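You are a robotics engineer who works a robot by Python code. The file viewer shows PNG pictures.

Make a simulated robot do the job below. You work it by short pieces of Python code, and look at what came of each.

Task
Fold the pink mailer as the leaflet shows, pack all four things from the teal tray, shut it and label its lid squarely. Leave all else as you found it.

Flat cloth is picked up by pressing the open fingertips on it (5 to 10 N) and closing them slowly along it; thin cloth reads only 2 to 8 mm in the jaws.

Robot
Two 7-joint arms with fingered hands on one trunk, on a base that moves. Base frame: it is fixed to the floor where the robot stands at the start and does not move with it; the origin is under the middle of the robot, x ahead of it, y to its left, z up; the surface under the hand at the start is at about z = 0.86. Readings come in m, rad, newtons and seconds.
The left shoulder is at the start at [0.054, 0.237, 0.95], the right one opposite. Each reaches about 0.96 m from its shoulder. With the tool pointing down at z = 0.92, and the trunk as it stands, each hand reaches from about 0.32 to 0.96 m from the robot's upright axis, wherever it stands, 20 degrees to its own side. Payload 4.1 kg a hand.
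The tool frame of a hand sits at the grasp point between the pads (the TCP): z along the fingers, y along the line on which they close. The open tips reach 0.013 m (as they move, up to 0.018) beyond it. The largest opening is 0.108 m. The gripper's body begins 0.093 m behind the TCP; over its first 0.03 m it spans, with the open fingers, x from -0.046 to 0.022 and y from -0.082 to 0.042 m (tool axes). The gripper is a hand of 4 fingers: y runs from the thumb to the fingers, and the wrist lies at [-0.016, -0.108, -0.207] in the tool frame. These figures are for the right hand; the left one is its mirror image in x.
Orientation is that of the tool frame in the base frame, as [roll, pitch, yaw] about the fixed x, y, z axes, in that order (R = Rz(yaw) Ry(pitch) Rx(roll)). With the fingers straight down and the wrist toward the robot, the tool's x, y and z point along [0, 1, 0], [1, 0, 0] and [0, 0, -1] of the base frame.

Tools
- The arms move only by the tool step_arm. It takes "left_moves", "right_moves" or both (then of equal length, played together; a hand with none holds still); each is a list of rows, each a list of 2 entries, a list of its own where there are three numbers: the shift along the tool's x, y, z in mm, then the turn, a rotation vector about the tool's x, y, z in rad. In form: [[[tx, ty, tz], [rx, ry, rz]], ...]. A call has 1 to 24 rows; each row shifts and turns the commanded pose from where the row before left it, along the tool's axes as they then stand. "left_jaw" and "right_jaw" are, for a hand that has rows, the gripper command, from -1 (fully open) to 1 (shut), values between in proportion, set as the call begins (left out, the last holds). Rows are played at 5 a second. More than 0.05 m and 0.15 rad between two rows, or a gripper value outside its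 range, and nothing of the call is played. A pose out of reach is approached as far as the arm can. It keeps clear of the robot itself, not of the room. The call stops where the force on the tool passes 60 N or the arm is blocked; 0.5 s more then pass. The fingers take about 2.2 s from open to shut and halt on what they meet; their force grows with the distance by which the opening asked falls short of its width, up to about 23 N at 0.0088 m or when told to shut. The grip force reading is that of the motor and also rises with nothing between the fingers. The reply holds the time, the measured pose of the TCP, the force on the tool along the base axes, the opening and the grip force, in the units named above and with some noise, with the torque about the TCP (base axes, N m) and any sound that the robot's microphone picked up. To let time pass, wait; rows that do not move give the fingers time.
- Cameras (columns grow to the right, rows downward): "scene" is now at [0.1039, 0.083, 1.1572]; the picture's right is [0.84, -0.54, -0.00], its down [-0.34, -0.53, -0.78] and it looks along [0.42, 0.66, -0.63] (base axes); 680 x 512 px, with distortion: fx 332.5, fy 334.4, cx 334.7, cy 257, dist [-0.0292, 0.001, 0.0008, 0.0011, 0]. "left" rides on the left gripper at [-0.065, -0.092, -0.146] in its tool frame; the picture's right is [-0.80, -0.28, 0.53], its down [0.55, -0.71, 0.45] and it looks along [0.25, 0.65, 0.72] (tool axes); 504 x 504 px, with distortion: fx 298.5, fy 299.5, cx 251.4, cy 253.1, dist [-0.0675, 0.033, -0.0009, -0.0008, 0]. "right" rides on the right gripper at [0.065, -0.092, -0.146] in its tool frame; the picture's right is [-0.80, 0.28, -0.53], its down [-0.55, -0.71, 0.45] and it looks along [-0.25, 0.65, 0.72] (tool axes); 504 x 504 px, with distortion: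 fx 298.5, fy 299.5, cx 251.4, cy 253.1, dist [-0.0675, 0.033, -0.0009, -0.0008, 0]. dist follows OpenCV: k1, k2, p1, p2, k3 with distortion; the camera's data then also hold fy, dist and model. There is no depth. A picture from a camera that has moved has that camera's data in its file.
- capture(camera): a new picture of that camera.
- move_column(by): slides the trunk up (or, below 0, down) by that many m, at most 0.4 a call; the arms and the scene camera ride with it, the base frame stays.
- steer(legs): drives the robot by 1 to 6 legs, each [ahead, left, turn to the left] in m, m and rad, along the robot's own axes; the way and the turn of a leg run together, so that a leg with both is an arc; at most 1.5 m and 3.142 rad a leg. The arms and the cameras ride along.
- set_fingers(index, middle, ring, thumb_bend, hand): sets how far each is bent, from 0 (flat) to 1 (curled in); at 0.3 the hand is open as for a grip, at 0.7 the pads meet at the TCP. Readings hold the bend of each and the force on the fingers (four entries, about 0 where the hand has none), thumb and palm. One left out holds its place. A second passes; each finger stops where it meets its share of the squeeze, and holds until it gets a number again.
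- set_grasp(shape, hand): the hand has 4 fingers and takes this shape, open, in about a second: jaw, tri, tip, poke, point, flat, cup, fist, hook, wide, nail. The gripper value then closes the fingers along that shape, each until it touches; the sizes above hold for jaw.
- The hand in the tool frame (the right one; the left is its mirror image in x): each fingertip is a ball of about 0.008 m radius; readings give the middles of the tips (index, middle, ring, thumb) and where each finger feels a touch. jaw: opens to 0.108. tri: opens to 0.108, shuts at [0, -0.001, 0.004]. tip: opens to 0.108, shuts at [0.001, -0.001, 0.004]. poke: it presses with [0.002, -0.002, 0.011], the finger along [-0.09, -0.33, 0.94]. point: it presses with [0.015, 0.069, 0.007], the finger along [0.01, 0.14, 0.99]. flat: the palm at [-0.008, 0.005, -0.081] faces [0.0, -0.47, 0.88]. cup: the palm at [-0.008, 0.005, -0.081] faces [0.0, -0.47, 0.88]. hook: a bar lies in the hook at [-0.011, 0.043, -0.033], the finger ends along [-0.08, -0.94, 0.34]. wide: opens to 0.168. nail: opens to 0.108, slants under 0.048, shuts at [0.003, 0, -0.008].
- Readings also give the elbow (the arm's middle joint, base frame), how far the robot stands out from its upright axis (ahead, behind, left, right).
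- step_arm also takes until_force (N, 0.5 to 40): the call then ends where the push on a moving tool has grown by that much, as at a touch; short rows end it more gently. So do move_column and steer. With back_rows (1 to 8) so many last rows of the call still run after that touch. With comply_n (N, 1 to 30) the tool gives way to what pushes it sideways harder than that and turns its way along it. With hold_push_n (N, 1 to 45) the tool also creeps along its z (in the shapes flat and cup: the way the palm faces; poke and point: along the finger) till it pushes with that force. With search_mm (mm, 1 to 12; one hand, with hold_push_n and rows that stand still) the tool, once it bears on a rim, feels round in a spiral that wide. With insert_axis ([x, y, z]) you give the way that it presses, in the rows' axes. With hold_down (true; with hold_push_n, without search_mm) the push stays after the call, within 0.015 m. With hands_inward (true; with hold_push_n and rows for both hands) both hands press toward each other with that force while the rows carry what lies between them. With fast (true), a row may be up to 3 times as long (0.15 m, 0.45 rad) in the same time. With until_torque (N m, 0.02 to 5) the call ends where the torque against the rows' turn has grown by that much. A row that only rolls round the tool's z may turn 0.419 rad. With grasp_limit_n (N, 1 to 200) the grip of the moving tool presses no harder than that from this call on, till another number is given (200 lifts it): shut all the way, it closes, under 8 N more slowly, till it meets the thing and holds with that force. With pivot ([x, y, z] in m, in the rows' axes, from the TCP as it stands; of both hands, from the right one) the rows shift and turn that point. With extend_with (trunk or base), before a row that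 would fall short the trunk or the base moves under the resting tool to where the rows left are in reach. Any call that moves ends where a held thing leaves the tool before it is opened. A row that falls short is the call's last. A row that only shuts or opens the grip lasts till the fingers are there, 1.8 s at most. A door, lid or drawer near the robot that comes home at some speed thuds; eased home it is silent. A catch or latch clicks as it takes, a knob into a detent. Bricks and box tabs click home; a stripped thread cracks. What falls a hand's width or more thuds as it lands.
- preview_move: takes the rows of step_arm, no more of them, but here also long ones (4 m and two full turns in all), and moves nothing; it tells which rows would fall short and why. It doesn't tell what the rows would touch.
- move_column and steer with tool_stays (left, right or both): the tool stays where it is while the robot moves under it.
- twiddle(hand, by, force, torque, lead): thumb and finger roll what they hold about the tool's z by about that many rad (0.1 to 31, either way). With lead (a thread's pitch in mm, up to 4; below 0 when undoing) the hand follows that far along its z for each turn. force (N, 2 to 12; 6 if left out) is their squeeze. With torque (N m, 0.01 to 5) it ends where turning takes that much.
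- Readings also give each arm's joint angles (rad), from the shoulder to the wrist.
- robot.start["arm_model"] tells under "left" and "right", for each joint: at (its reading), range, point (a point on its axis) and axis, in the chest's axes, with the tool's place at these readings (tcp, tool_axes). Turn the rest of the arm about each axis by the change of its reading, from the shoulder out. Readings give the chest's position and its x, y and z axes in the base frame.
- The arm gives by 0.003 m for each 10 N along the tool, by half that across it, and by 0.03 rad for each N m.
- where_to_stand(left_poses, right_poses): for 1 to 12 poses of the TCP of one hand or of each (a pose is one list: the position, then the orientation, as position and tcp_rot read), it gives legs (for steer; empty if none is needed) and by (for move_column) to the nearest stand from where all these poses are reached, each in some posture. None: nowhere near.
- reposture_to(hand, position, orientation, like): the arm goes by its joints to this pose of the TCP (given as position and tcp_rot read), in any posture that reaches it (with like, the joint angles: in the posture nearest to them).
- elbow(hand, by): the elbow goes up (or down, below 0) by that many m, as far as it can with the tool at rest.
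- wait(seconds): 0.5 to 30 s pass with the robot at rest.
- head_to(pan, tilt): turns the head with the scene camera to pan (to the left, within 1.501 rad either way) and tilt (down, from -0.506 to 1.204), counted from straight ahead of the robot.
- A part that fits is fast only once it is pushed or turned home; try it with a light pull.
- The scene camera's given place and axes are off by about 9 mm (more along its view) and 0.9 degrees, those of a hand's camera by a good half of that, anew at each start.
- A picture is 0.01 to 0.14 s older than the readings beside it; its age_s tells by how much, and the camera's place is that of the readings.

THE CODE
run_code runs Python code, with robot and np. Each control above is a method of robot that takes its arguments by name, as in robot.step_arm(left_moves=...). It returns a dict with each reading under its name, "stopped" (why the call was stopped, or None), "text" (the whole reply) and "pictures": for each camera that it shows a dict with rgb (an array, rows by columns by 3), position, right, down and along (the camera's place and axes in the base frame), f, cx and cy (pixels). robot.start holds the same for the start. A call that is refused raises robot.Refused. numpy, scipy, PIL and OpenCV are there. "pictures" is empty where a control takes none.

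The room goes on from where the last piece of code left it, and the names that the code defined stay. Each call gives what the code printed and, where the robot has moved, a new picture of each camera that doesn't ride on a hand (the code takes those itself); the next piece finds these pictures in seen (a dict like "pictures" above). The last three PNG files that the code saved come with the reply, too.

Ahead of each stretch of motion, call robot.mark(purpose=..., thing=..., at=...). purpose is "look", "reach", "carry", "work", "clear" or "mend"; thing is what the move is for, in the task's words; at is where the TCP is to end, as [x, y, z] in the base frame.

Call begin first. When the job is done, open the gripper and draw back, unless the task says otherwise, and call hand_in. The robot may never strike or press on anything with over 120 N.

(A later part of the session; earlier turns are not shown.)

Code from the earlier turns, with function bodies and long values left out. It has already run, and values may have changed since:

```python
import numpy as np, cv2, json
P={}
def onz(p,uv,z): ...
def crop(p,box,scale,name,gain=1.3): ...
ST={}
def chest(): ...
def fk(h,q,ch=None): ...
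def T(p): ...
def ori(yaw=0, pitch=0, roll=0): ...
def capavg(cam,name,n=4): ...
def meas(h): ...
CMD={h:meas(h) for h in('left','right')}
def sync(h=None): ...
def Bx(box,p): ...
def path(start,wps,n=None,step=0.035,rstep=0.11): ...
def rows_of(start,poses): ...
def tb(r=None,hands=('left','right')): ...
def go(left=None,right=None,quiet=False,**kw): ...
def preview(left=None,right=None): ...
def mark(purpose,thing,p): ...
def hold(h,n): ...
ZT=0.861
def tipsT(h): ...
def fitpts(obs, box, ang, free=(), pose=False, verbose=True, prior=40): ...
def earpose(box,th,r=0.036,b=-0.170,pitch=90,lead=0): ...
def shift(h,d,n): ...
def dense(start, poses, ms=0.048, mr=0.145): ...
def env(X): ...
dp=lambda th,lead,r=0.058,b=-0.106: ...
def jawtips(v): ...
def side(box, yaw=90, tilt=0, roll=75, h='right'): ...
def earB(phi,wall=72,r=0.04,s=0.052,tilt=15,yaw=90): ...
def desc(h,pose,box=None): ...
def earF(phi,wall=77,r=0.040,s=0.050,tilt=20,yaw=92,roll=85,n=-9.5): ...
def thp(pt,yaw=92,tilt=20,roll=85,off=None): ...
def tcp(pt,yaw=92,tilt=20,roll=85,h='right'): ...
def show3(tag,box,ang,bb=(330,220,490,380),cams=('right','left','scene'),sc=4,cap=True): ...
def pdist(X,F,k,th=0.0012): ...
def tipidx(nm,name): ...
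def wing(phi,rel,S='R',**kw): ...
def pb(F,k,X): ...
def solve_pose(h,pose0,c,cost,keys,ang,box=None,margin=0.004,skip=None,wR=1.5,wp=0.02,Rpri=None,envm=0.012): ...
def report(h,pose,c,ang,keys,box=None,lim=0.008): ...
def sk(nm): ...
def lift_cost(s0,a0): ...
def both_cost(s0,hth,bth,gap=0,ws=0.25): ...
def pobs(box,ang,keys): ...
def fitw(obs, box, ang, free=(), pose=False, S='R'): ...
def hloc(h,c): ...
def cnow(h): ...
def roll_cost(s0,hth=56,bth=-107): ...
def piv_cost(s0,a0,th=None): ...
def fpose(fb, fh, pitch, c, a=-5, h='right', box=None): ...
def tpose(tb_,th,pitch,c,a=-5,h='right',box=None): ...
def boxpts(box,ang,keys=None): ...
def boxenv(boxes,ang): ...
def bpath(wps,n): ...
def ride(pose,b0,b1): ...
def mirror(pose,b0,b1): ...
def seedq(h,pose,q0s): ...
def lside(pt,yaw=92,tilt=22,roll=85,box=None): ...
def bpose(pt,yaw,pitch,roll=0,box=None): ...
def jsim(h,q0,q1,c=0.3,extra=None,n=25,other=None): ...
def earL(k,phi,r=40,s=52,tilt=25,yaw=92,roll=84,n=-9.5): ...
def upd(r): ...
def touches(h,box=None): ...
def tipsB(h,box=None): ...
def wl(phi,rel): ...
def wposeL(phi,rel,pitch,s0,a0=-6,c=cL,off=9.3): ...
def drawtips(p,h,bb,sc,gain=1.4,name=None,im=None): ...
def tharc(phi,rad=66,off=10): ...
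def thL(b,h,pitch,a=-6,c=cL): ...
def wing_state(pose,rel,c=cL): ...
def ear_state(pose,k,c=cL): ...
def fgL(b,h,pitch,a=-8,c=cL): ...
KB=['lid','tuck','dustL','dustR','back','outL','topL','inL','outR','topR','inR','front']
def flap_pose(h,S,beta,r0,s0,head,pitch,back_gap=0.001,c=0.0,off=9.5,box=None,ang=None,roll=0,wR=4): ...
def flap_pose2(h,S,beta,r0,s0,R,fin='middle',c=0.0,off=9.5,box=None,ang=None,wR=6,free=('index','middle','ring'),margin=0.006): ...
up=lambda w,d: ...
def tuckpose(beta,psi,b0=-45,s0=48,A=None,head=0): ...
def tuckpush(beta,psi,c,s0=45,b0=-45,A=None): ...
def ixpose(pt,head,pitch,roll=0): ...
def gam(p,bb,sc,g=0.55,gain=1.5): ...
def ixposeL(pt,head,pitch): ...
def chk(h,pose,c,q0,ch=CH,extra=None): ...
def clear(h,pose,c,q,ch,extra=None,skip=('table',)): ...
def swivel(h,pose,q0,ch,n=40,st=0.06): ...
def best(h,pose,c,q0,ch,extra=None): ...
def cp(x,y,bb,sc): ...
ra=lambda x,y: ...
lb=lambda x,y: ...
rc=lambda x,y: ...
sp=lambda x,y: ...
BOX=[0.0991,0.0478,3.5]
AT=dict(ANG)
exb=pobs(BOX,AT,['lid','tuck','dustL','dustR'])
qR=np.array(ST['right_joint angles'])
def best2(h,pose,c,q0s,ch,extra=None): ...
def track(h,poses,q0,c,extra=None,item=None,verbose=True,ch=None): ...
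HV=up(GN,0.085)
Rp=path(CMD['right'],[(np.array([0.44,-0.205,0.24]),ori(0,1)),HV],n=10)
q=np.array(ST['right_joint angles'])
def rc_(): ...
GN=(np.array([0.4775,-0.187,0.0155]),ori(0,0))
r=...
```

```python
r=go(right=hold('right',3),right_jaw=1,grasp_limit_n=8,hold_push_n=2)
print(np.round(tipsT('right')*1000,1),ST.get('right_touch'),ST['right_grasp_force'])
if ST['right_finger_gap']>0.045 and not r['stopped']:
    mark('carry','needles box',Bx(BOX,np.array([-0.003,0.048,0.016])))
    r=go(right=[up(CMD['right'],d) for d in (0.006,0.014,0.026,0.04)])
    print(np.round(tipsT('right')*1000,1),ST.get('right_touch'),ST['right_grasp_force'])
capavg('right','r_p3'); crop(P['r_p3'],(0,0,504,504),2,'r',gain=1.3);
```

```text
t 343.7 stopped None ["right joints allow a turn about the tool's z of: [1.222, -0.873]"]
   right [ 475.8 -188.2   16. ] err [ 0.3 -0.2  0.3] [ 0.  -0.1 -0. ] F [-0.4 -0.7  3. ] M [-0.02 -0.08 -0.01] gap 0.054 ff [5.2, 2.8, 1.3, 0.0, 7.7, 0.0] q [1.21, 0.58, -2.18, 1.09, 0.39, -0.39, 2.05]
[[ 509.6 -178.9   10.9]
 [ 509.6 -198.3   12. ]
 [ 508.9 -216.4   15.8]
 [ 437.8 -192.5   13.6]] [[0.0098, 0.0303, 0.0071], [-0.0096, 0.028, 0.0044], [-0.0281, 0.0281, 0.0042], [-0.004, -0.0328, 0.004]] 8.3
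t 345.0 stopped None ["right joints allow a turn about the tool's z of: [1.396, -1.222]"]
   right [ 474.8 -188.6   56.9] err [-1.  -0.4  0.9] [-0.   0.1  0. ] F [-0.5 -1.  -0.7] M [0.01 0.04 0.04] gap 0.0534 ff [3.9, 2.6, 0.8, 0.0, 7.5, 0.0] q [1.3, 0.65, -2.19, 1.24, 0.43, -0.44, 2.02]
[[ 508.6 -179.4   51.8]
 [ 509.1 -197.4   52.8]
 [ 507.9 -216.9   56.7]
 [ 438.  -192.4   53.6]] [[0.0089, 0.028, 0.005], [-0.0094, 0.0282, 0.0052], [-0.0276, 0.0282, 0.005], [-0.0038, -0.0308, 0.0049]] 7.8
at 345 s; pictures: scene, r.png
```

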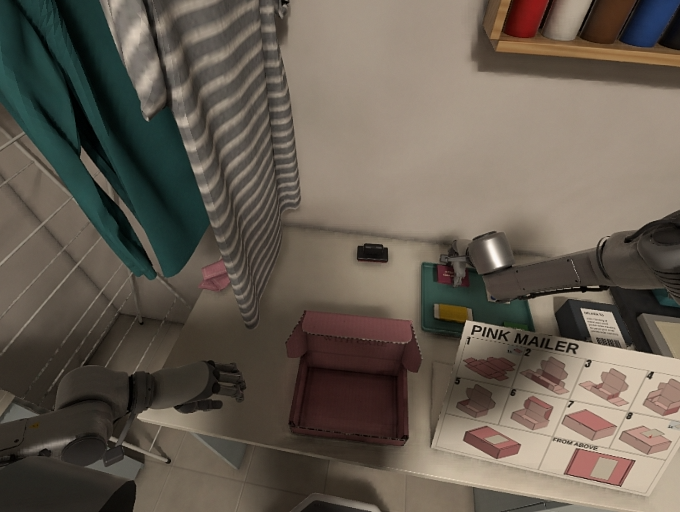

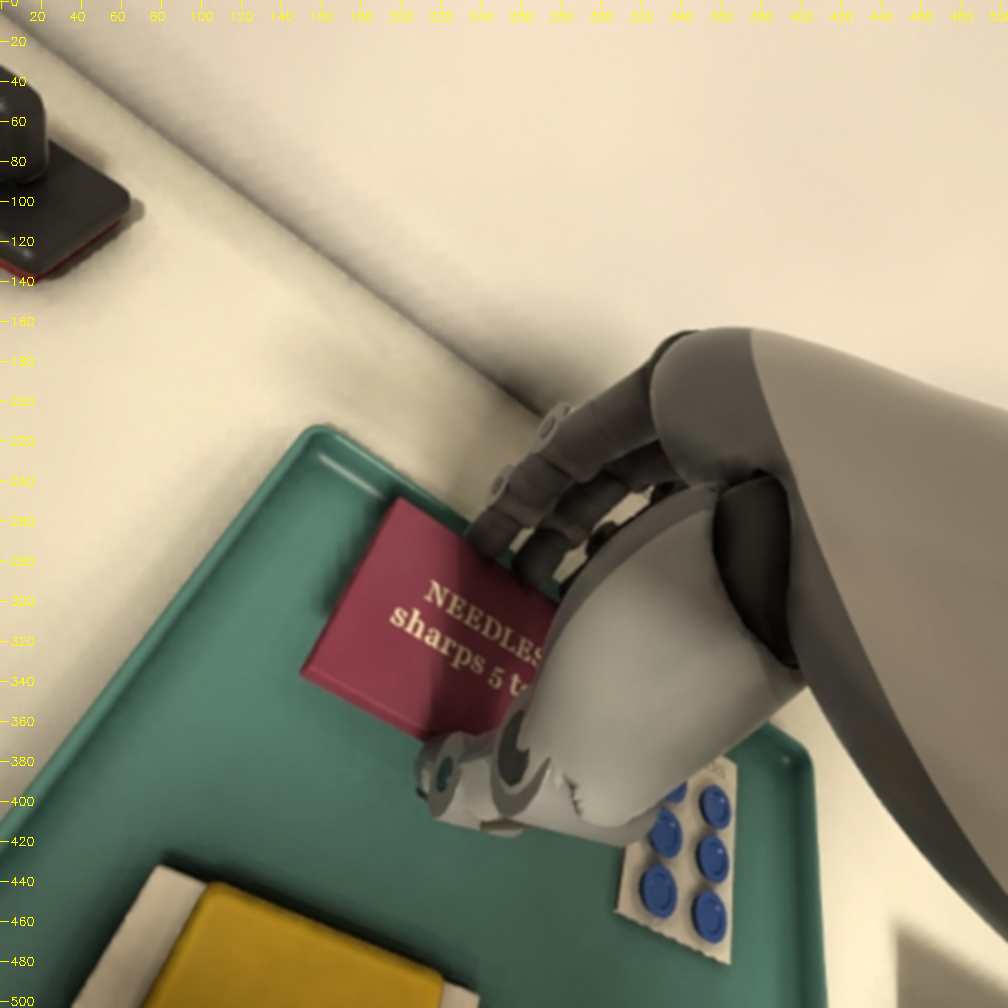

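```python
def itempts(dx,dy,z0=0.004,z1=0.0125,cx=0,cy=0): return np.array([[cx+x,cy+y,z] for x in np.linspace(-dx/2,dx/2,5) for y in np.linspace(-dy/2,dy/2,4) for z in (z0,z1)])
exa=pobs(BOX,AT,KB)
def tobox(ap,bp_,hp):
    return [(np.array([0.31,-0.15,0.305]),ori(1,0)),(np.array([0.16,-0.10,0.315]),ori(2,2)),(np.array([0.055,-0.04,0.262]),ori(3,4)),bpose((-38,bp_*0.6-8,165),0,3),bpose((ap-6,bp_,98),0,0),bpose((ap,bp_,hp),0,0)]
wp=[(np.array([0.44,-0.18,0.2]),ori(0,0))]+tobox(-2,50,27)
Rp=path(CMD['right'],wp,step=0.04)
Q=track('right',Rp,ST['right_joint angles'],0.48,exa,itempts(0.085,0.06))
for i in range(0,len(Rp),3): print(np.round(Rp[i][0],3),np.round(Q[i],2),np.round(T(fk('right',Q[i])[2][3]),2))
rw=rows_of(CMD['right'],Rp); print(max(np.linalg.norm(a[0]) for a in rw)); preview(right=Rp)
```

```text
n 24 margin -0.25@13 q [ 1.01  0.21 -2.05  1.91  0.19 -1.59  2.28] elbow [ 0.12 -0.21  0.35] 
     table 14@23 index | leaflet 36@10 thumb | body 1@18 wrist2 | lid 21@23 ring | tuck 15@17 ring | dustL 52@22 index | back 20@23 ring | outL 48@21 index | topL 41@22 index | inL 41@21 index | front 26@23 thumb | item:leaflet 35@10  | item:lid 57@21  | item:tuck 41@13  | item:dustL 38@20  | item:back 47@23  | item:outL 23@21  | item:topL 17@21  | item:inL 16@21  | item:front 42@23 
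[ 0.475 -0.188  0.08 ] [ 1.33  0.68 -2.18  1.3   0.47 -0.47  1.99] [ 0.16 -0.35  0.52]
[ 0.454 -0.183  0.167] [ 1.48  0.83 -2.14  1.59  0.56 -0.61  1.89] [ 0.15 -0.38  0.59]
[ 0.393 -0.17   0.26 ] [ 1.62  1.   -2.08  1.96  0.63 -0.81  1.86] [ 0.12 -0.42  0.65]
[ 0.274 -0.14   0.309] [ 1.65  1.12 -2.02  2.39  0.56 -1.11  1.98] [ 0.1  -0.45  0.67]
[ 0.139 -0.092  0.313] [ 1.6   1.   -2.04  2.51  0.41 -1.55  2.26] [ 0.12 -0.42  0.65]
[ 0.055 -0.022  0.247] [ 1.24  0.52 -2.01  2.51  0.27 -2.01  2.39] [ 0.17 -0.3   0.47]
[0.06  0.07  0.161] [ 1.18  0.26 -2.    2.35  0.32 -1.93  2.39] [ 0.16 -0.21  0.41]
[0.091 0.097 0.075] [ 1.09  0.22 -2.02  2.05  0.27 -1.67  2.31] [ 0.14 -0.21  0.38]
54.84709686027147
right hand would fall short: row 12, 13, 14, 15, 16, 17, 18, 19 (row 12: joint 3, 4 at its end (1 is at the shoulder); short by 0.035 m and 0.017 rad; another posture of the arm reaches the last pose; with extend_with the robot looks for a place from which the rows are in reach)
right fingertips at the last pose, as now bent (base frame): [[0.327, 0.249, 0.882], [0.334, 0.233, 0.883], [0.342, 0.216, 0.887], [0.268, 0.207, 0.884]]
at 345 s; pictures: scene
```

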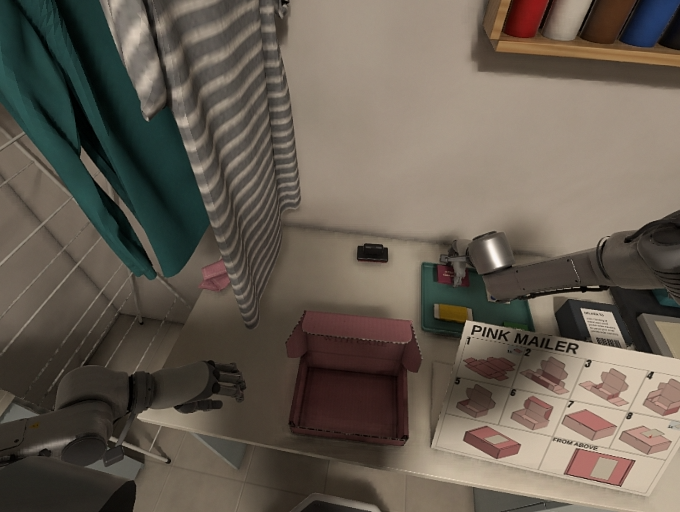

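```python
def tobox(ap,bp_,hp,hd=0):
    return [(np.array([0.33,-0.07,0.26]),ori(-5,-3)),(np.array([0.185,0.03,0.292]),ori(-10,-12)),(np.array([0.062,0.06,0.265]),ori(-10,-18)),(np.array([0.052,0.047+bp_*0.0005,0.175]),ori(-4,-13)),bpose((ap-14,bp_*0.9,108),hd,-3),bpose((ap,bp_,70),hd,0),bpose((ap,bp_,hp),hd,0)]
wp=[(np.array([0.44,-0.16,0.17]),ori(0,0))]+tobox(-2,47,27)
Rp=dense(CMD['right'],path(CMD['right'],wp,n=27))
Q=track('right',Rp,ST['right_joint angles'],0.48,exa,itempts(0.085,0.06))
for i in range(0,len(Rp),3): print(np.round(Rp[i][0],3),np.round(Q[i],2),np.round(T(fk('right',Q[i])[2][3]),2))
preview(right=Rp)
```

```text
n 27 margin 0.01@17 q [ 1.16  0.15 -2.18  1.93  0.29 -1.53  2.47] elbow [ 0.15 -0.18  0.4 ] 
     table 15@26 index | leaflet 50@26 elbow | body 43@21 wrist2 | lid 21@26 ring | tuck 12@16 index | dustL 55@25 index | back 20@26 ring | outL 51@26 index | topL 44@24 index | inL 44@26 index | front 26@26 thumb | item:lid 53@14  | item:tuck 15@16  | item:dustL 43@23  | item:back 47@26  | item:outL 26@26  | item:topL 21@23  | item:inL 19@26  | item:front 41@22 
[ 0.473 -0.186  0.075] [ 1.32  0.67 -2.17  1.3   0.46 -0.47  1.99] [ 0.16 -0.35  0.51]
[ 0.453 -0.17   0.143] [ 1.43  0.78 -2.12  1.55  0.53 -0.62  1.92] [ 0.16 -0.37  0.57]
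[ 0.409 -0.134  0.208] [ 1.53  0.85 -2.05  1.82  0.63 -0.83  1.91] [ 0.15 -0.39  0.61]
[ 0.331 -0.071  0.259] [ 1.6   0.83 -1.95  2.1   0.74 -1.12  2.03] [ 0.16 -0.37  0.64]
[ 0.241 -0.     0.286] [ 1.66  0.71 -1.82  2.27  0.94 -1.33  2.21] [ 0.17 -0.32  0.65]
[0.127 0.045 0.287] [ 1.67  0.55 -1.75  2.44  1.07 -1.47  2.48] [ 0.19 -0.26  0.64]
[0.056 0.064 0.239] [ 1.58  0.38 -1.82  2.49  0.96 -1.54  2.65] [ 0.2  -0.21  0.58]
[0.065 0.081 0.137] [ 1.42  0.22 -2.07  2.29  0.59 -1.58  2.61] [ 0.18 -0.18  0.5 ]
[0.094 0.095 0.065] [ 1.27  0.16 -2.17  2.04  0.36 -1.57  2.52] [ 0.16 -0.17  0.43]
every row is in reach
right fingertips at the last pose, as now bent (base frame): [[0.328, 0.247, 0.882], [0.336, 0.23, 0.883], [0.343, 0.213, 0.887], [0.27, 0.204, 0.884]]
at 345 s; pictures: scene
```

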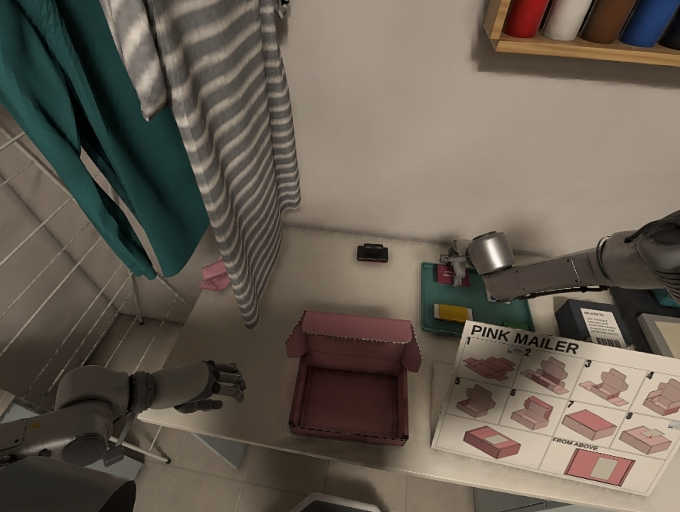

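```python
def tobox(ap,bp_,hp,hd=0):
    return [(np.array([0.33,-0.06,0.26]),ori(-5,-3)),(np.array([0.19,0.05,0.298]),ori(-10,-13)),(np.array([0.075,0.085,0.282]),ori(-10,-20)),(np.array([0.048,0.065+bp_*0.0004,0.185]),ori(-4,-14)),bpose((ap-16,bp_*0.9,108),hd,-3),bpose((ap,bp_,70),hd,0),bpose((ap,bp_,hp),hd,0)]
wp=[(np.array([0.44,-0.155,0.17]),ori(0,0))]+tobox(-2,47,27)
Rp=dense(CMD['right'],path(CMD['right'],wp,n=24))
Q=track('right',Rp,ST['right_joint angles'],0.48,exa,itempts(0.085,0.06))
def pv(**k):
    S={h:v for h,v in k.items() if v}; n=max(len(v) for v in S.values()); S={h:list(v)+[v[-1]]*(n-len(v)) for h,v in S.items()}
    idx=np.unique(np.round(np.linspace(0,n-1,min(n,24))).astype(int))
    t=robot.preview_move(**{h+'_moves':rows_of(CMD[h],[S[h][i] for i in idx]) for h in S})['text']; print(t.split('\n')[0]); return t.startswith('every row')
ok=pv(right=Rp); print(len(Rp))
```

```text
n 26 margin 0.07@17 q [ 1.19  0.14 -2.2   1.94  0.31 -1.52  2.5 ] elbow [ 0.15 -0.17  0.4 ] 
     table 14@25 index | leaflet 53@25 elbow | body 42@20 wrist2 | lid 21@25 ring | tuck 11@18 ring | dustL 54@24 index | back 20@25 ring | outL 51@25 index | topL 44@23 index | inL 44@25 index | front 26@25 thumb | item:lid 55@23  | item:tuck 22@15  | item:dustL 45@22  | item:back 47@25  | item:outL 26@25  | item:topL 22@22  | item:inL 19@25  | item:front 40@22 
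every row is in reach
26
at 345 s; pictures: scene
```

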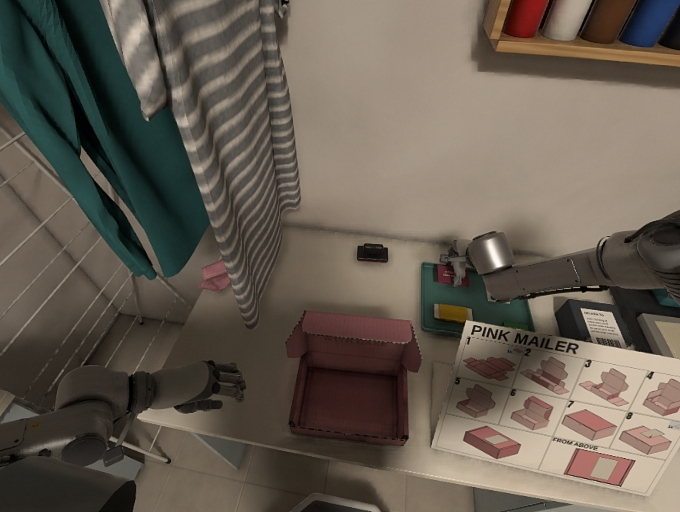

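```python
def tobox(ap,bp_,hd=0):
    return [(np.array([0.33,-0.06,0.26]),ori(-5,-3)),(np.array([0.19,0.055,0.298]),ori(-10,-13)),(np.array([0.064,0.095,0.284]),ori(-10,-20)),(np.array([0.038,0.075+bp_*0.0003,0.19]),ori(-4,-15)),bpose((ap-14,bp_*0.92,108),hd,-3),bpose((ap,bp_,62),hd,0)]
wp=[(np.array([0.44,-0.155,0.17]),ori(0,0))]+tobox(-2,47)
Rp=dense(CMD['right'],path(CMD['right'],wp,n=24),ms=0.0499)
Q=track('right',Rp,ST['right_joint angles'],0.48,exa,itempts(0.085,0.06)); print(len(Rp))
if pv(right=Rp):
    r=go(right=Rp); print(rc_())
    show3('p4',BOX,AT,bb=(250,270,470,470),sc=3,cams=('right','scene'))
```

```text
n 25 margin 0.07@17 q [ 1.28  0.15 -2.19  2.04  0.37 -1.55  2.55] elbow [ 0.16 -0.17  0.44] 
     table 49@24 index | body 39@19 wrist2 | lid 23@24 ring | tuck 20@18 ring | dustL 55@24 index | back 29@24 ring | outL 51@24 index | topL 44@24 index | inL 44@24 index | front 28@23 thumb | item:lid 56@24  | item:tuck 23@15  | item:dustL 46@23  | item:back 50@24  | item:outL 26@24  | item:topL 21@23  | item:inL 19@24  | item:front 39@22 
25
every row is in reach
t 350.5 stopped stopped in row 11 (right hand): the held thing left the tool; the commanded pose is now the measured one ["right joints allow a turn about the tool's z of: [0.698, -6.283]", 'heard: thud', 'stopped in row 11 (right hand): the held thing left the tool; the commanded pose is now the measured one']
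   right [ 50.5  91.9 155. ] err [-43.8  -2.6  93. ] [-0.5 10.2 -4. ] F [-0.  -0.3  0.1] M [-0.01  0.01  0.03] gap 0.0318 ff [0.1, 0.1, 0.0, 0.1, 0.0, 0.0] q [1.53, 0.18, -2.07, 2.32, 0.7, -1.5, 2.7]
{'body': (41, 'wrist2'), 'lid': (65, 'ring'), 'tuck': (23, 'palm')}
at 351 s; pictures: scene, r.png, s.png
```

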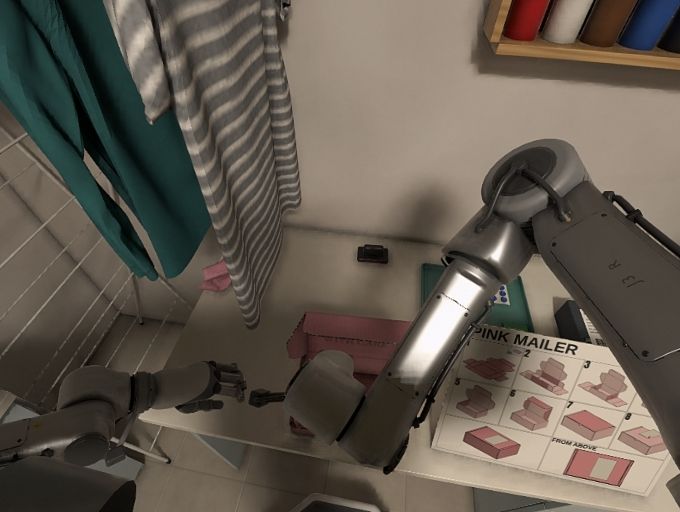

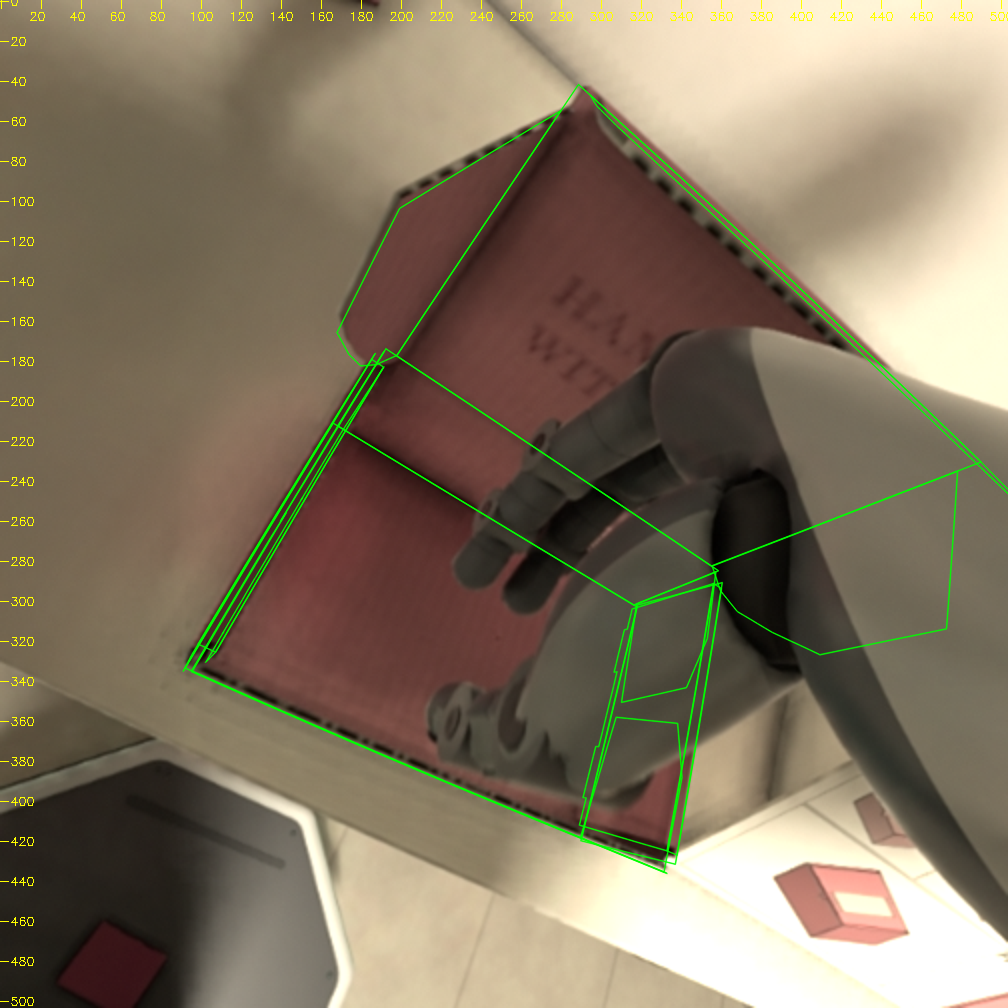

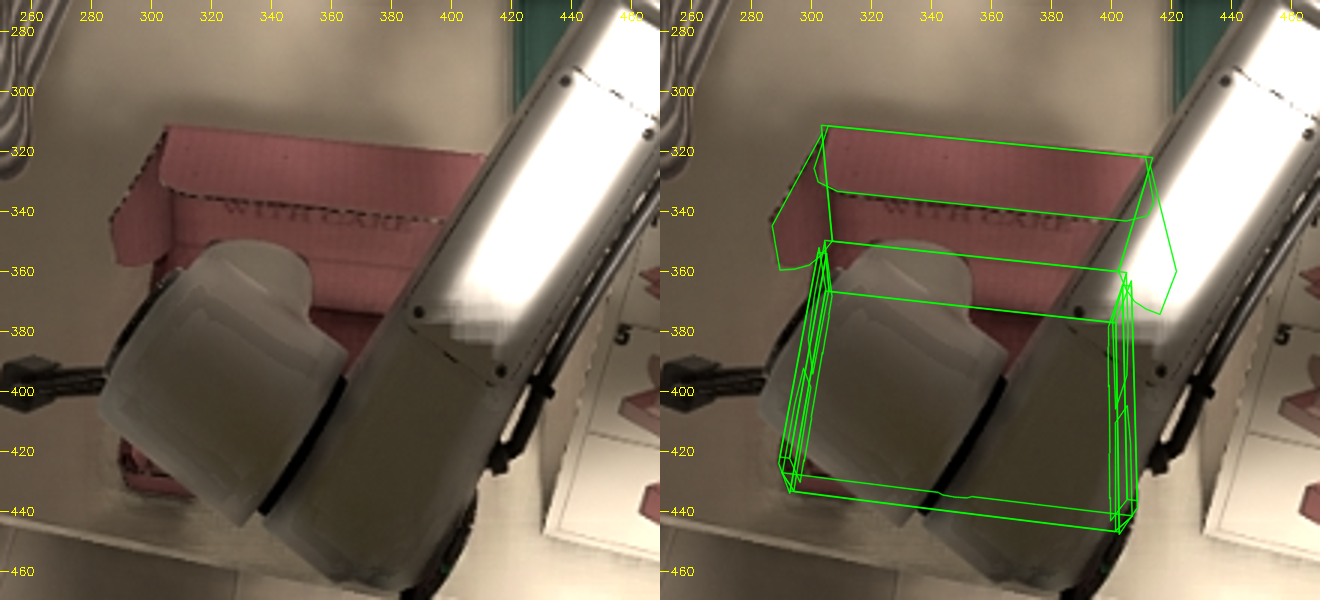

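```python
mark('mend','needles box',CMD['right'][0])
capavg('left','l_p4')
r=robot.head_to(pan=0.15,tilt=1.204); upd(r)
capavg('scene','s_p5',6); capavg('right','r_p5',6)
crop(P['s_p5'],(160,272,520,512),3,'s',gain=2.2)
crop(P['r_p5'],(0,340,220,504),5,'r',gain=2.2)
crop(P['l_p4'],(0,0,504,504),2,'l',gain=1.5);
```

```text
at 353 s; pictures: scene, s.png, r.png, l.png
```

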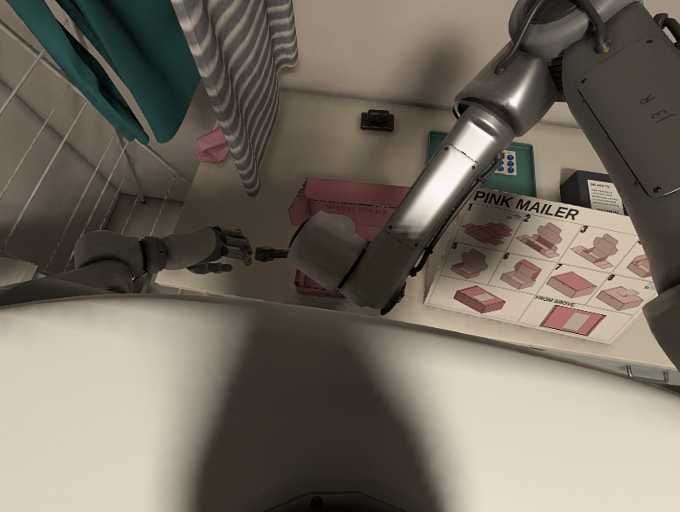

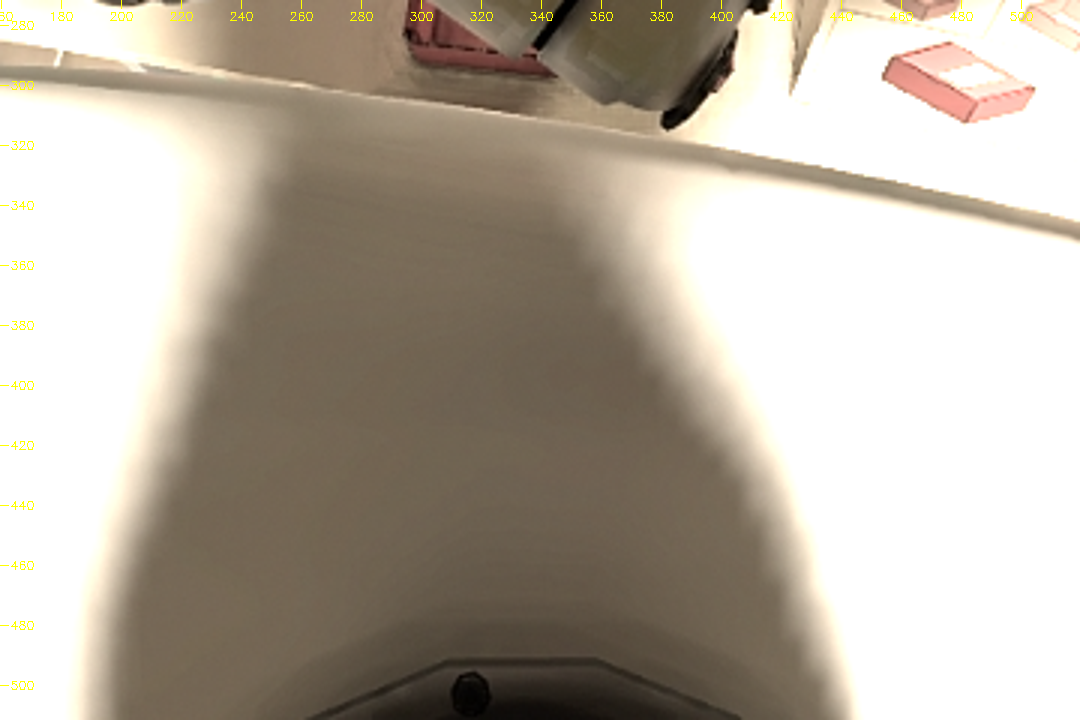

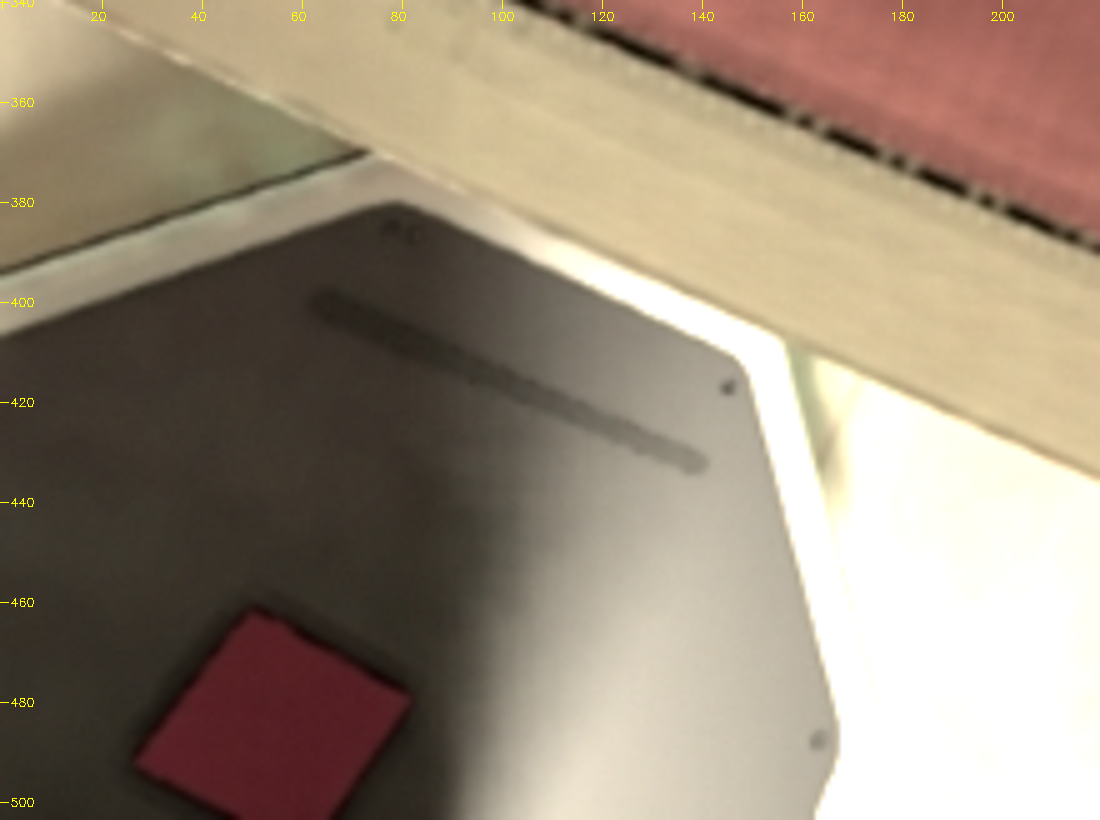

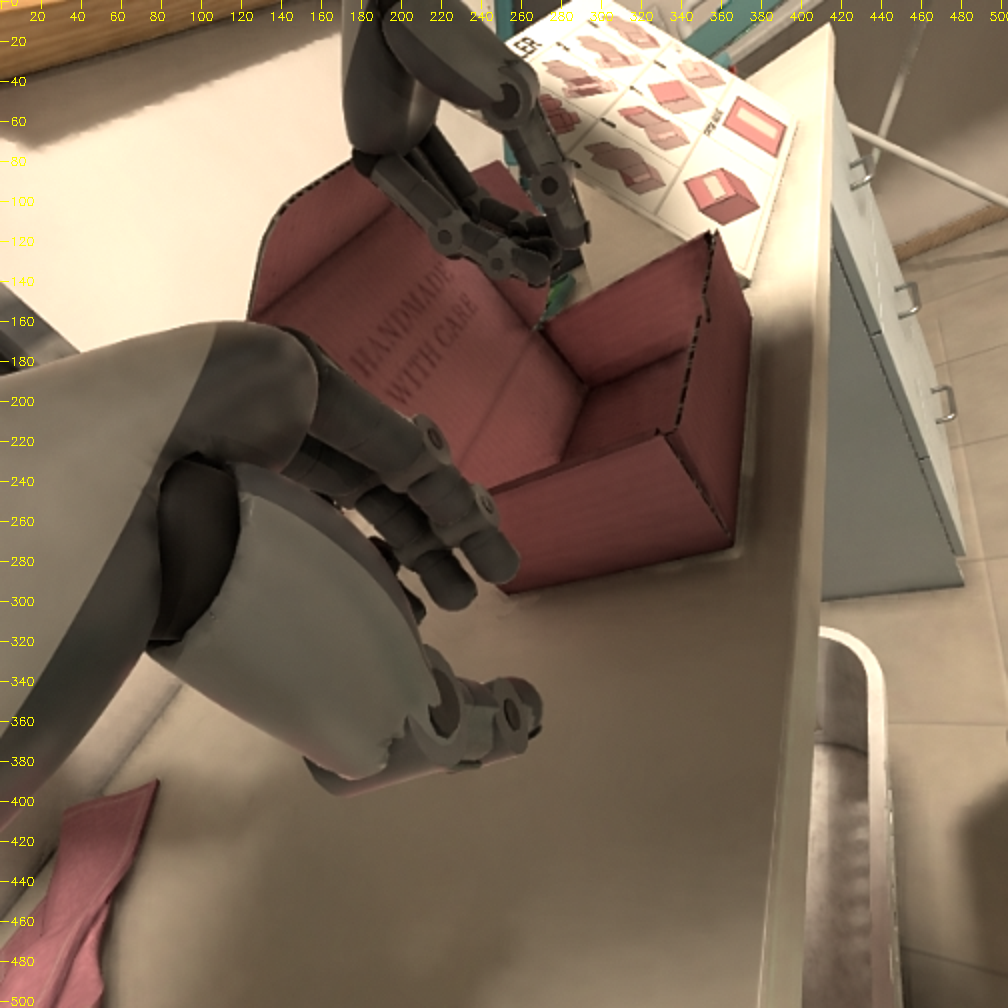

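```python
p=P['r_p5']; c0=T(ST['chest position']); print(c0, ST['robot x, y, heading'], T(np.r_[ST['robot x, y, heading'][:2],0]))
for z in (0.2,0.25,0.3,0.35,0.4):
    X=T(onz(p,[(50.2,460),(82,479),(26.3,492)],z)); D=T(onz(p,[(78.5,379.5),(149,411.5),(166.5,487)],z))
    print(z,np.round(X[:,:2],3).tolist(),np.round([np.linalg.norm(X[0]-X[1]),np.linalg.norm(X[0]-X[2])],4),'deck',np.round(D[:,:2]-c0[:2],3).tolist())
crop(P['s_p0'],(270,480,410,512),8,'a',gain=2)
print({k:v for k,v in robot.start.items() if k not in('pictures','text','arm_model')})
```

```text
[-0.27913632  0.02677196  0.5692    ] [-0.0216, 0.0211, 0.387] [-0.28212297  0.02765508 -0.861     ]
0.2 [[-0.223, 0.079], [-0.237, -0.012], [-0.289, 0.086]] [0.0923 0.0665] deck [[0.235, 0.101], [0.236, -0.113], [0.087, -0.257]]
0.25 [[-0.212, 0.083], [-0.225, -0.004], [-0.275, 0.09]] [0.0876 0.0631] deck [[0.237, 0.103], [0.238, -0.101], [0.097, -0.237]]
0.3 [[-0.201, 0.087], [-0.213, 0.005], [-0.26, 0.093]] [0.0828 0.0597] deck [[0.238, 0.104], [0.24, -0.089], [0.106, -0.217]]
0.35 [[-0.19, 0.091], [-0.201, 0.014], [-0.246, 0.097]] [0.0781 0.0562] deck [[0.24, 0.105], [0.242, -0.076], [0.116, -0.197]]
0.4 [[-0.179, 0.095], [-0.189, 0.022], [-0.231, 0.1]] [0.0733 0.0528] deck [[0.242, 0.107], [0.244, -0.064], [0.125, -0.178]]
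{'stopped': None, 'time': 0.0, 'left_position': [0.1886, 0.5286, 1.0078], 'left_tcp_rot': [-3.141, 0.002, 1.57], 'left_force': [1.2, 0.8, -0.1], 'left_ft_torque': [0.0, -0.01, 0.03], 'left_finger_gap': 0.1076, 'left_grasp_force': 0.0, 'left_shape': 'jaw', 'left_bend': [0.3, 0.3, 0.3, 0.3], 'left_finger forces': [0.1, 0.1, 0.1, 0.0, 0.0, 0.1], 'left_fingertips': [[-0.0081, 0.0606, 0.0039], [0.0101, 0.0609, 0.0037], [0.0284, 0.0621, 0.0], [0.0072, -0.061, 0.0016]], 'left_joint angles': [-0.848, 1.248, 1.993, 2.304, 2.119, -1.885, 0.424], 'left_elbow': [-0.1044, 0.5855, 0.9289], 'right_position': [0.5619, 0.0173, 1.0813], 'right_tcp_rot': [-3.14, 0.0, 1.572], 'right_force': [0.0, -0.4, -1.2], 'right_ft_torque': [-0.02, -0.02, -0.01], 'right_finger_gap': 0.1079, 'right_grasp_force': 0.0, 'right_shape': 'jaw', 'right_bend': [0.3, 0.3, 0.3, 0.3], 'right_finger forces': [0.0, 0.1, 0.0, 0.1, 0.0, 0.0], 'right_fingertips': [[0.0092, 0.061, 0.0035], [-0.0099, 0.0618, 0.0038], [-0.0278, 0.0621, -0.0002], [-0.0072, -0.0605, 0.0016]], 'right_joint angles': [1.899, 0.693, -0.916, 1.869, 1.449, -1.913, 1.529], 'right_elbow': [0.4267, -0.3096, 1.1377], 'trunk travel left (down, up)': [-0.45, 0.49], 'robot x, y, heading': [0.0049, 0.003, 0.005], 'stands out': [0.644, 0.289, 0.668, 0.375], 'chest position': [0.0018, 0.0017, 0.9436], 'chest axes': [[1.0, 0.0, -0.002], [0.0, 1.0, -0.0019], [0.002, 0.0019, 1.0]], 'head pan, tilt': [1.002, 0.675]}
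at 353 s; pictures: a.png
```

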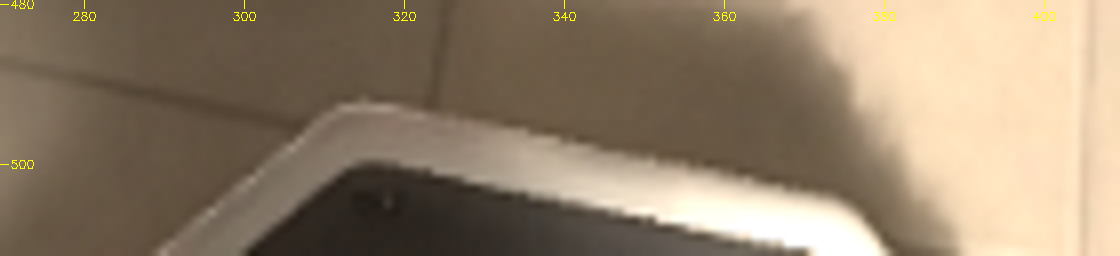

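```python
def pv1(h,pose,full=False):
    rows=rows_of(CMD[h],[pose]); r=robot.preview_move(**{h+'_moves':rows}); t=r['text']; return t if full else t.split('\n')[0]
IT=np.array([-0.242,0.047])
for h,hd in (('right',90),('right',-10),('right',170),('left',-90),('left',-10)):
    for z in (0.40,0.33,0.30,0.285):
        try: print(h,hd,z,pv1(h,(np.r_[IT,z-ZT],ori(hd,0))))
        except Exception as e: print(h,hd,z,'refused',e)
```

```text
right 90 0.4 right hand would fall short: row 1 (row 1: joint 7 at its end (1 is at the shoulder); short by 0.14 m and 0.332 rad; the last pose is in reach with the trunk moved by -0.2 m; with extend_with the robot looks for a place from which the rows are in reach)
right 90 0.33 right hand would fall short: row 1 (row 1: the arm would meet the robot's body; short by 0.215 m and 0.454 rad; the last pose is in reach with the trunk moved by -0.25 m; with extend_with the robot looks for a place from which the rows are in reach)
right 90 0.3 right hand would fall short: row 1 (row 1: the arm would meet the robot's body; short by 0.247 m and 0.506 rad; the last pose is in reach with the trunk moved by -0.3 m; with extend_with the robot looks for a place from which the rows are in reach)
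right 90 0.285 right hand would fall short: row 1 (row 1: the arm would meet the robot's body; short by 0.264 m and 0.524 rad; the last pose is in reach with the trunk moved by -0.3 m; with extend_with the robot looks for a place from which the rows are in reach)
right -10 0.4 right hand would fall short: row 1 (row 1: the arm would meet the robot's body; short by 0.188 m and 0.07 rad; no clear posture reaches the last pose from here; it does with the base -0.071 m ahead and 0.071 to the left and the trunk moved by -0.3; with extend_with the robot looks for a place from which the rows are in reach)
right -10 0.33 right hand would fall short: row 1 (row 1: the arm would meet the robot's body; short by 0.259 m and 0.087 rad; no clear posture reaches the last pose from here; it does with the base -0.071 m ahead and 0.071 to the left and the trunk moved by -0.3; with extend_with the robot looks for a place from which the rows are in reach)
right -10 0.3 right hand would fall short: row 1 (row 1: the arm would meet the robot's body; short by 0.289 m and 0.087 rad; no clear posture reaches the last pose from here; it does with the base -0.071 m ahead and 0.071 to the left and the trunk moved by -0.3; with extend_with the robot looks for a place from which the rows are in reach)
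right -10 0.285 right hand would fall short: row 1 (row 1: the arm would meet the robot's body; short by 0.304 m and 0.087 rad; no clear posture reaches the last pose from here; it does with the base -0.071 m ahead and 0.071 to the left and the trunk moved by -0.3; with extend_with the robot looks for a place from which the rows are in reach)
right 170 0.4 right hand would fall short: row 1 (row 1: the arm would meet the robot's body; short by 0.163 m and 0.716 rad; the last pose is in reach with the trunk moved by -0.2 m; with extend_with the robot looks for a place from which the rows are in reach)
right 170 0.33 right hand would fall short: row 1 (row 1: the arm is stretched; short by 0.23 m and 0.908 rad; the last pose is in reach with the trunk moved by -0.3 m; with extend_with the robot looks for a place from which the rows are in reach)
right 170 0.3 right hand would fall short: row 1 (row 1: the arm is stretched; short by 0.261 m and 0.995 rad; the last pose is in reach with the trunk moved by -0.3 m; with extend_with the robot looks for a place from which the rows are in reach)
right 170 0.285 right hand would fall short: row 1 (row 1: the arm is stretched; short by 0.275 m and 1.047 rad; the last pose is in reach with the trunk moved by -0.35 m; with extend_with the robot looks for a place from which the rows are in reach)
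left -90 0.4 left hand would fall short: row 1 (row 1: joint 3 at its end (1 is at the shoulder); short by 0.119 m and 0.105 rad; the last pose is in reach with the trunk moved by -0.2 m; with extend_with the robot looks for a place from which the rows are in reach)
left -90 0.33 left hand would fall short: row 1 (row 1: the arm is stretched; short by 0.202 m and 0.175 rad; the last pose is in reach with the trunk moved by -0.25 m; with extend_with the robot looks for a place from which the rows are in reach)
left -90 0.3 left hand would fall short: row 1 (row 1: the arm is stretched; short by 0.235 m and 0.209 rad; the last pose is in reach with the trunk moved by -0.3 m; with extend_with the robot looks for a place from which the rows are in reach)
left -90 0.285 left hand would fall short: row 1 (row 1: the arm is stretched; short by 0.252 m and 0.227 rad; the last pose is in reach with the trunk moved by -0.3 m; with extend_with the robot looks for a place from which the rows are in reach)
left -10 0.4 left hand would fall short: row 1 (row 1: the arm is stretched; short by 0.134 m and 0.175 rad; no clear posture reaches the last pose from here; it does with the base -0.1 m ahead and 0.0 to the left and the trunk moved by -0.3; with extend_with the robot looks for a place from which the rows are in reach)
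left -10 0.33 left hand would fall short: row 1 (row 1: the arm is stretched; short by 0.211 m and 0.262 rad; no clear posture reaches the last pose from here; it does with the base -0.1 m ahead and 0.0 to the left and the trunk moved by -0.3; with extend_with the robot looks for a place from which the rows are in reach)
left -10 0.3 left hand would fall short: row 1 (row 1: the arm is stretched; short by 0.242 m and 0.279 rad; no clear posture reaches the last pose from here; it does with the base -0.071 m ahead and 0.071 to the left and the trunk moved by -0.3; with extend_with the robot looks for a place from which the rows are in reach)
left -10 0.285 left hand would fall short: row 1 (row 1: the arm is stretched; short by 0.258 m and 0.297 rad; no clear posture reaches the last pose from here; it does with the base -0.1 m ahead and 0.0 to the left and the trunk moved by -0.3; with extend_with the robot looks for a place from which the rows are in reach)
at 353 s; pictures: scene
```

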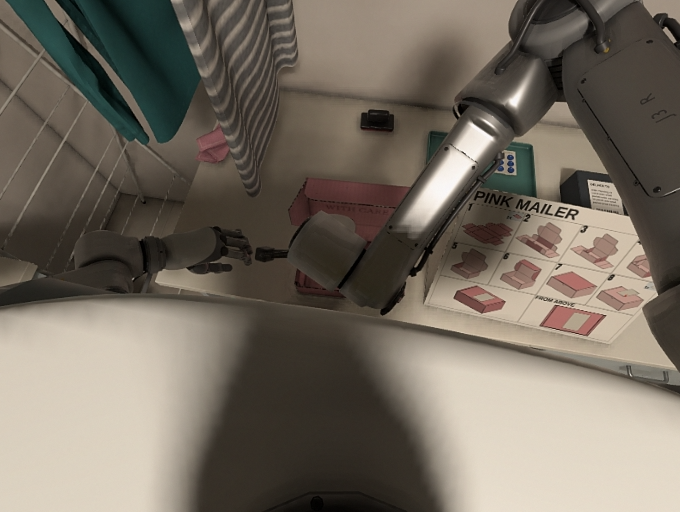

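```python
sync('right')
def frombox(): return [(np.array([0.040,0.092,0.20]),ori(-4,-15)),(np.array([0.064,0.095,0.284]),ori(-10,-20)),(np.array([0.19,0.055,0.298]),ori(-8,-13)),(np.array([0.33,-0.07,0.25]),ori(4,-4))]
def gpose(c,hd,h,pitch=0,xo=-0.004):
    R=ori(hd,pitch); return np.r_[c,h]-R@np.array([xo,0,0]),R
for hd in (15,20,25):
    GT=gpose([0.3725,-0.192],hd,0.0158); HV=up(GT,0.07)
    Rp=dense(CMD['right'],path(CMD['right'],frombox()+[HV],n=19),ms=0.0499)
    Q=track('right',Rp,ST['right_joint angles'],0.39,exa)
    F=swivel('right',HV,Q[-1],chest()); qq=min(F,key=lambda q:abs(q[2]+2.42)); print('  raised',np.round(qq,2),np.round(T(fk('right',qq)[2][3]),3))
    track('right',path(HV,[GT],n=5),qq,0.39,exa)
```

```text
n 19 margin 0.07@3 q [ 1.07  0.93 -1.81  1.67  0.26 -0.6   1.61] elbow [ 0.09 -0.45  0.48] 
     leaflet -12@18 forearm | body 41@0 wrist2 | lid 54@6 index | tuck 18@2 ring
  raised [ 1.44  0.79 -2.42  1.57 -0.16 -0.42  2.46] [ 0.154 -0.382  0.571]
  n 5 margin 0.19@0 q [ 1.19  0.76 -2.2   1.4  -0.12 -0.42  2.25] elbow [ 0.13 -0.39  0.48] 
     table 3@4 index | leaflet -2@4 forearm
  n 19 margin 0.07@3 q [ 1.08  0.94 -1.82  1.65  0.27 -0.52  1.53] elbow [ 0.09 -0.45  0.49] 
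     leaflet -8@18 forearm | body 41@0 wrist2 | lid 54@6 index | tuck 18@2 ring
  raised [ 1.45  0.79 -2.42  1.52 -0.32 -0.34  2.55] [ 0.153 -0.383  0.572]
  n 5 margin 0.18@0 q [ 1.2   0.76 -2.22  1.35 -0.26 -0.33  2.32] elbow [ 0.13 -0.39  0.49] 
     table 3@4 index | leaflet 7@4 forearm
  n 19 margin 0.07@3 q [ 1.08  0.94 -1.83  1.63  0.28 -0.45  1.46] elbow [ 0.09 -0.45  0.49] 
     leaflet -4@18 forearm | body 41@0 wrist2 | lid 54@6 index | tuck 18@2 ring
  raised [ 1.45  0.79 -2.42  1.45 -0.56 -0.25  2.72] [ 0.154 -0.382  0.573]
  n 5 margin 0.18@0 q [ 1.2   0.76 -2.21  1.29 -0.47 -0.23  2.46] elbow [ 0.13 -0.39  0.49] 
     table 3@4 index | leaflet 20@4 forearm
at 353 s; pictures: none, as the robot has not moved
```

```python
def thpose(pt,hd,h=0.0158,pitch=1.0):
    R=ori(hd,pitch); p=np.r_[pt,0]-R@np.array([-0.007,-0.061,0.002]); p[2]=h; return p,R
for hd in (10,16):
    GT=thpose([0.3385,-0.193],hd); HV=up(GT,0.115); print(np.round(GT[0],3))
    Rp=dense(CMD['right'],path(CMD['right'],frombox()+[HV],n=19),ms=0.0499)
    Q=track('right',Rp,ST['right_joint angles'],0.0,exa)
    F=swivel('right',HV,Q[-1],chest()); qq=min(F,key=lambda q:abs(q[2]+2.44)); print('  raised',np.round(qq,2),np.round(T(fk('right',qq)[2][3]),3))
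    track('right',path(HV,[GT],n=5),qq,0.0,exa)
print([ (np.round(q,2).tolist(),np.round(T(fk('right',q)[2][3]),2).tolist()) for q in swivel('right',CMD['right'],np.array(ST['right_joint angles']),chest())[::6]])
```

```text
[ 0.397 -0.176  0.016]
  n 19 margin 0.07@3 q [ 1.17  0.92 -1.81  1.71  0.37 -0.7   1.64] elbow [ 0.11 -0.44  0.51] 
     leaflet 19@18 wrist2 | body 41@0 wrist2 | lid 47@6 middle | tuck 6@4 index
  raised [ 1.55  0.78 -2.44  1.63  0.04 -0.47  2.4 ] [ 0.161 -0.367  0.607]
  n 5 margin 0.18@0 q [ 1.19  0.7  -2.18  1.35  0.01 -0.46  2.21] elbow [ 0.14 -0.37  0.48] 
     table 4@4 thumb | leaflet 7@4 forearm
[ 0.395 -0.169  0.016]
  n 19 margin 0.07@3 q [ 1.17  0.93 -1.82  1.7   0.37 -0.62  1.56] elbow [ 0.11 -0.44  0.51] 
     leaflet 21@18 wrist2 | body 41@0 wrist2 | lid 47@6 middle | tuck 6@4 index
  raised [ 1.55  0.78 -2.44  1.59 -0.1  -0.39  2.44] [ 0.16  -0.368  0.607]
  n 5 margin 0.17@0 q [ 1.2   0.7  -2.19  1.31 -0.1  -0.38  2.24] elbow [ 0.14 -0.37  0.48] 
     table 4@4 thumb | leaflet 13@4 forearm
[([1.73, 0.09, -2.18, 2.31, 0.73, -1.31, 2.85], [0.18, -0.09, 0.6]), ([1.53, 0.18, -2.06, 2.31, 0.71, -1.5, 2.68], [0.19, -0.15, 0.54]), ([1.32, 0.24, -1.93, 2.3, 0.64, -1.67, 2.5], [0.18, -0.19, 0.47]), ([1.11, 0.27, -1.8, 2.29, 0.55, -1.83, 2.31], [0.15, -0.22, 0.4])]
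at 353 s; pictures: none, as the robot has not moved
```

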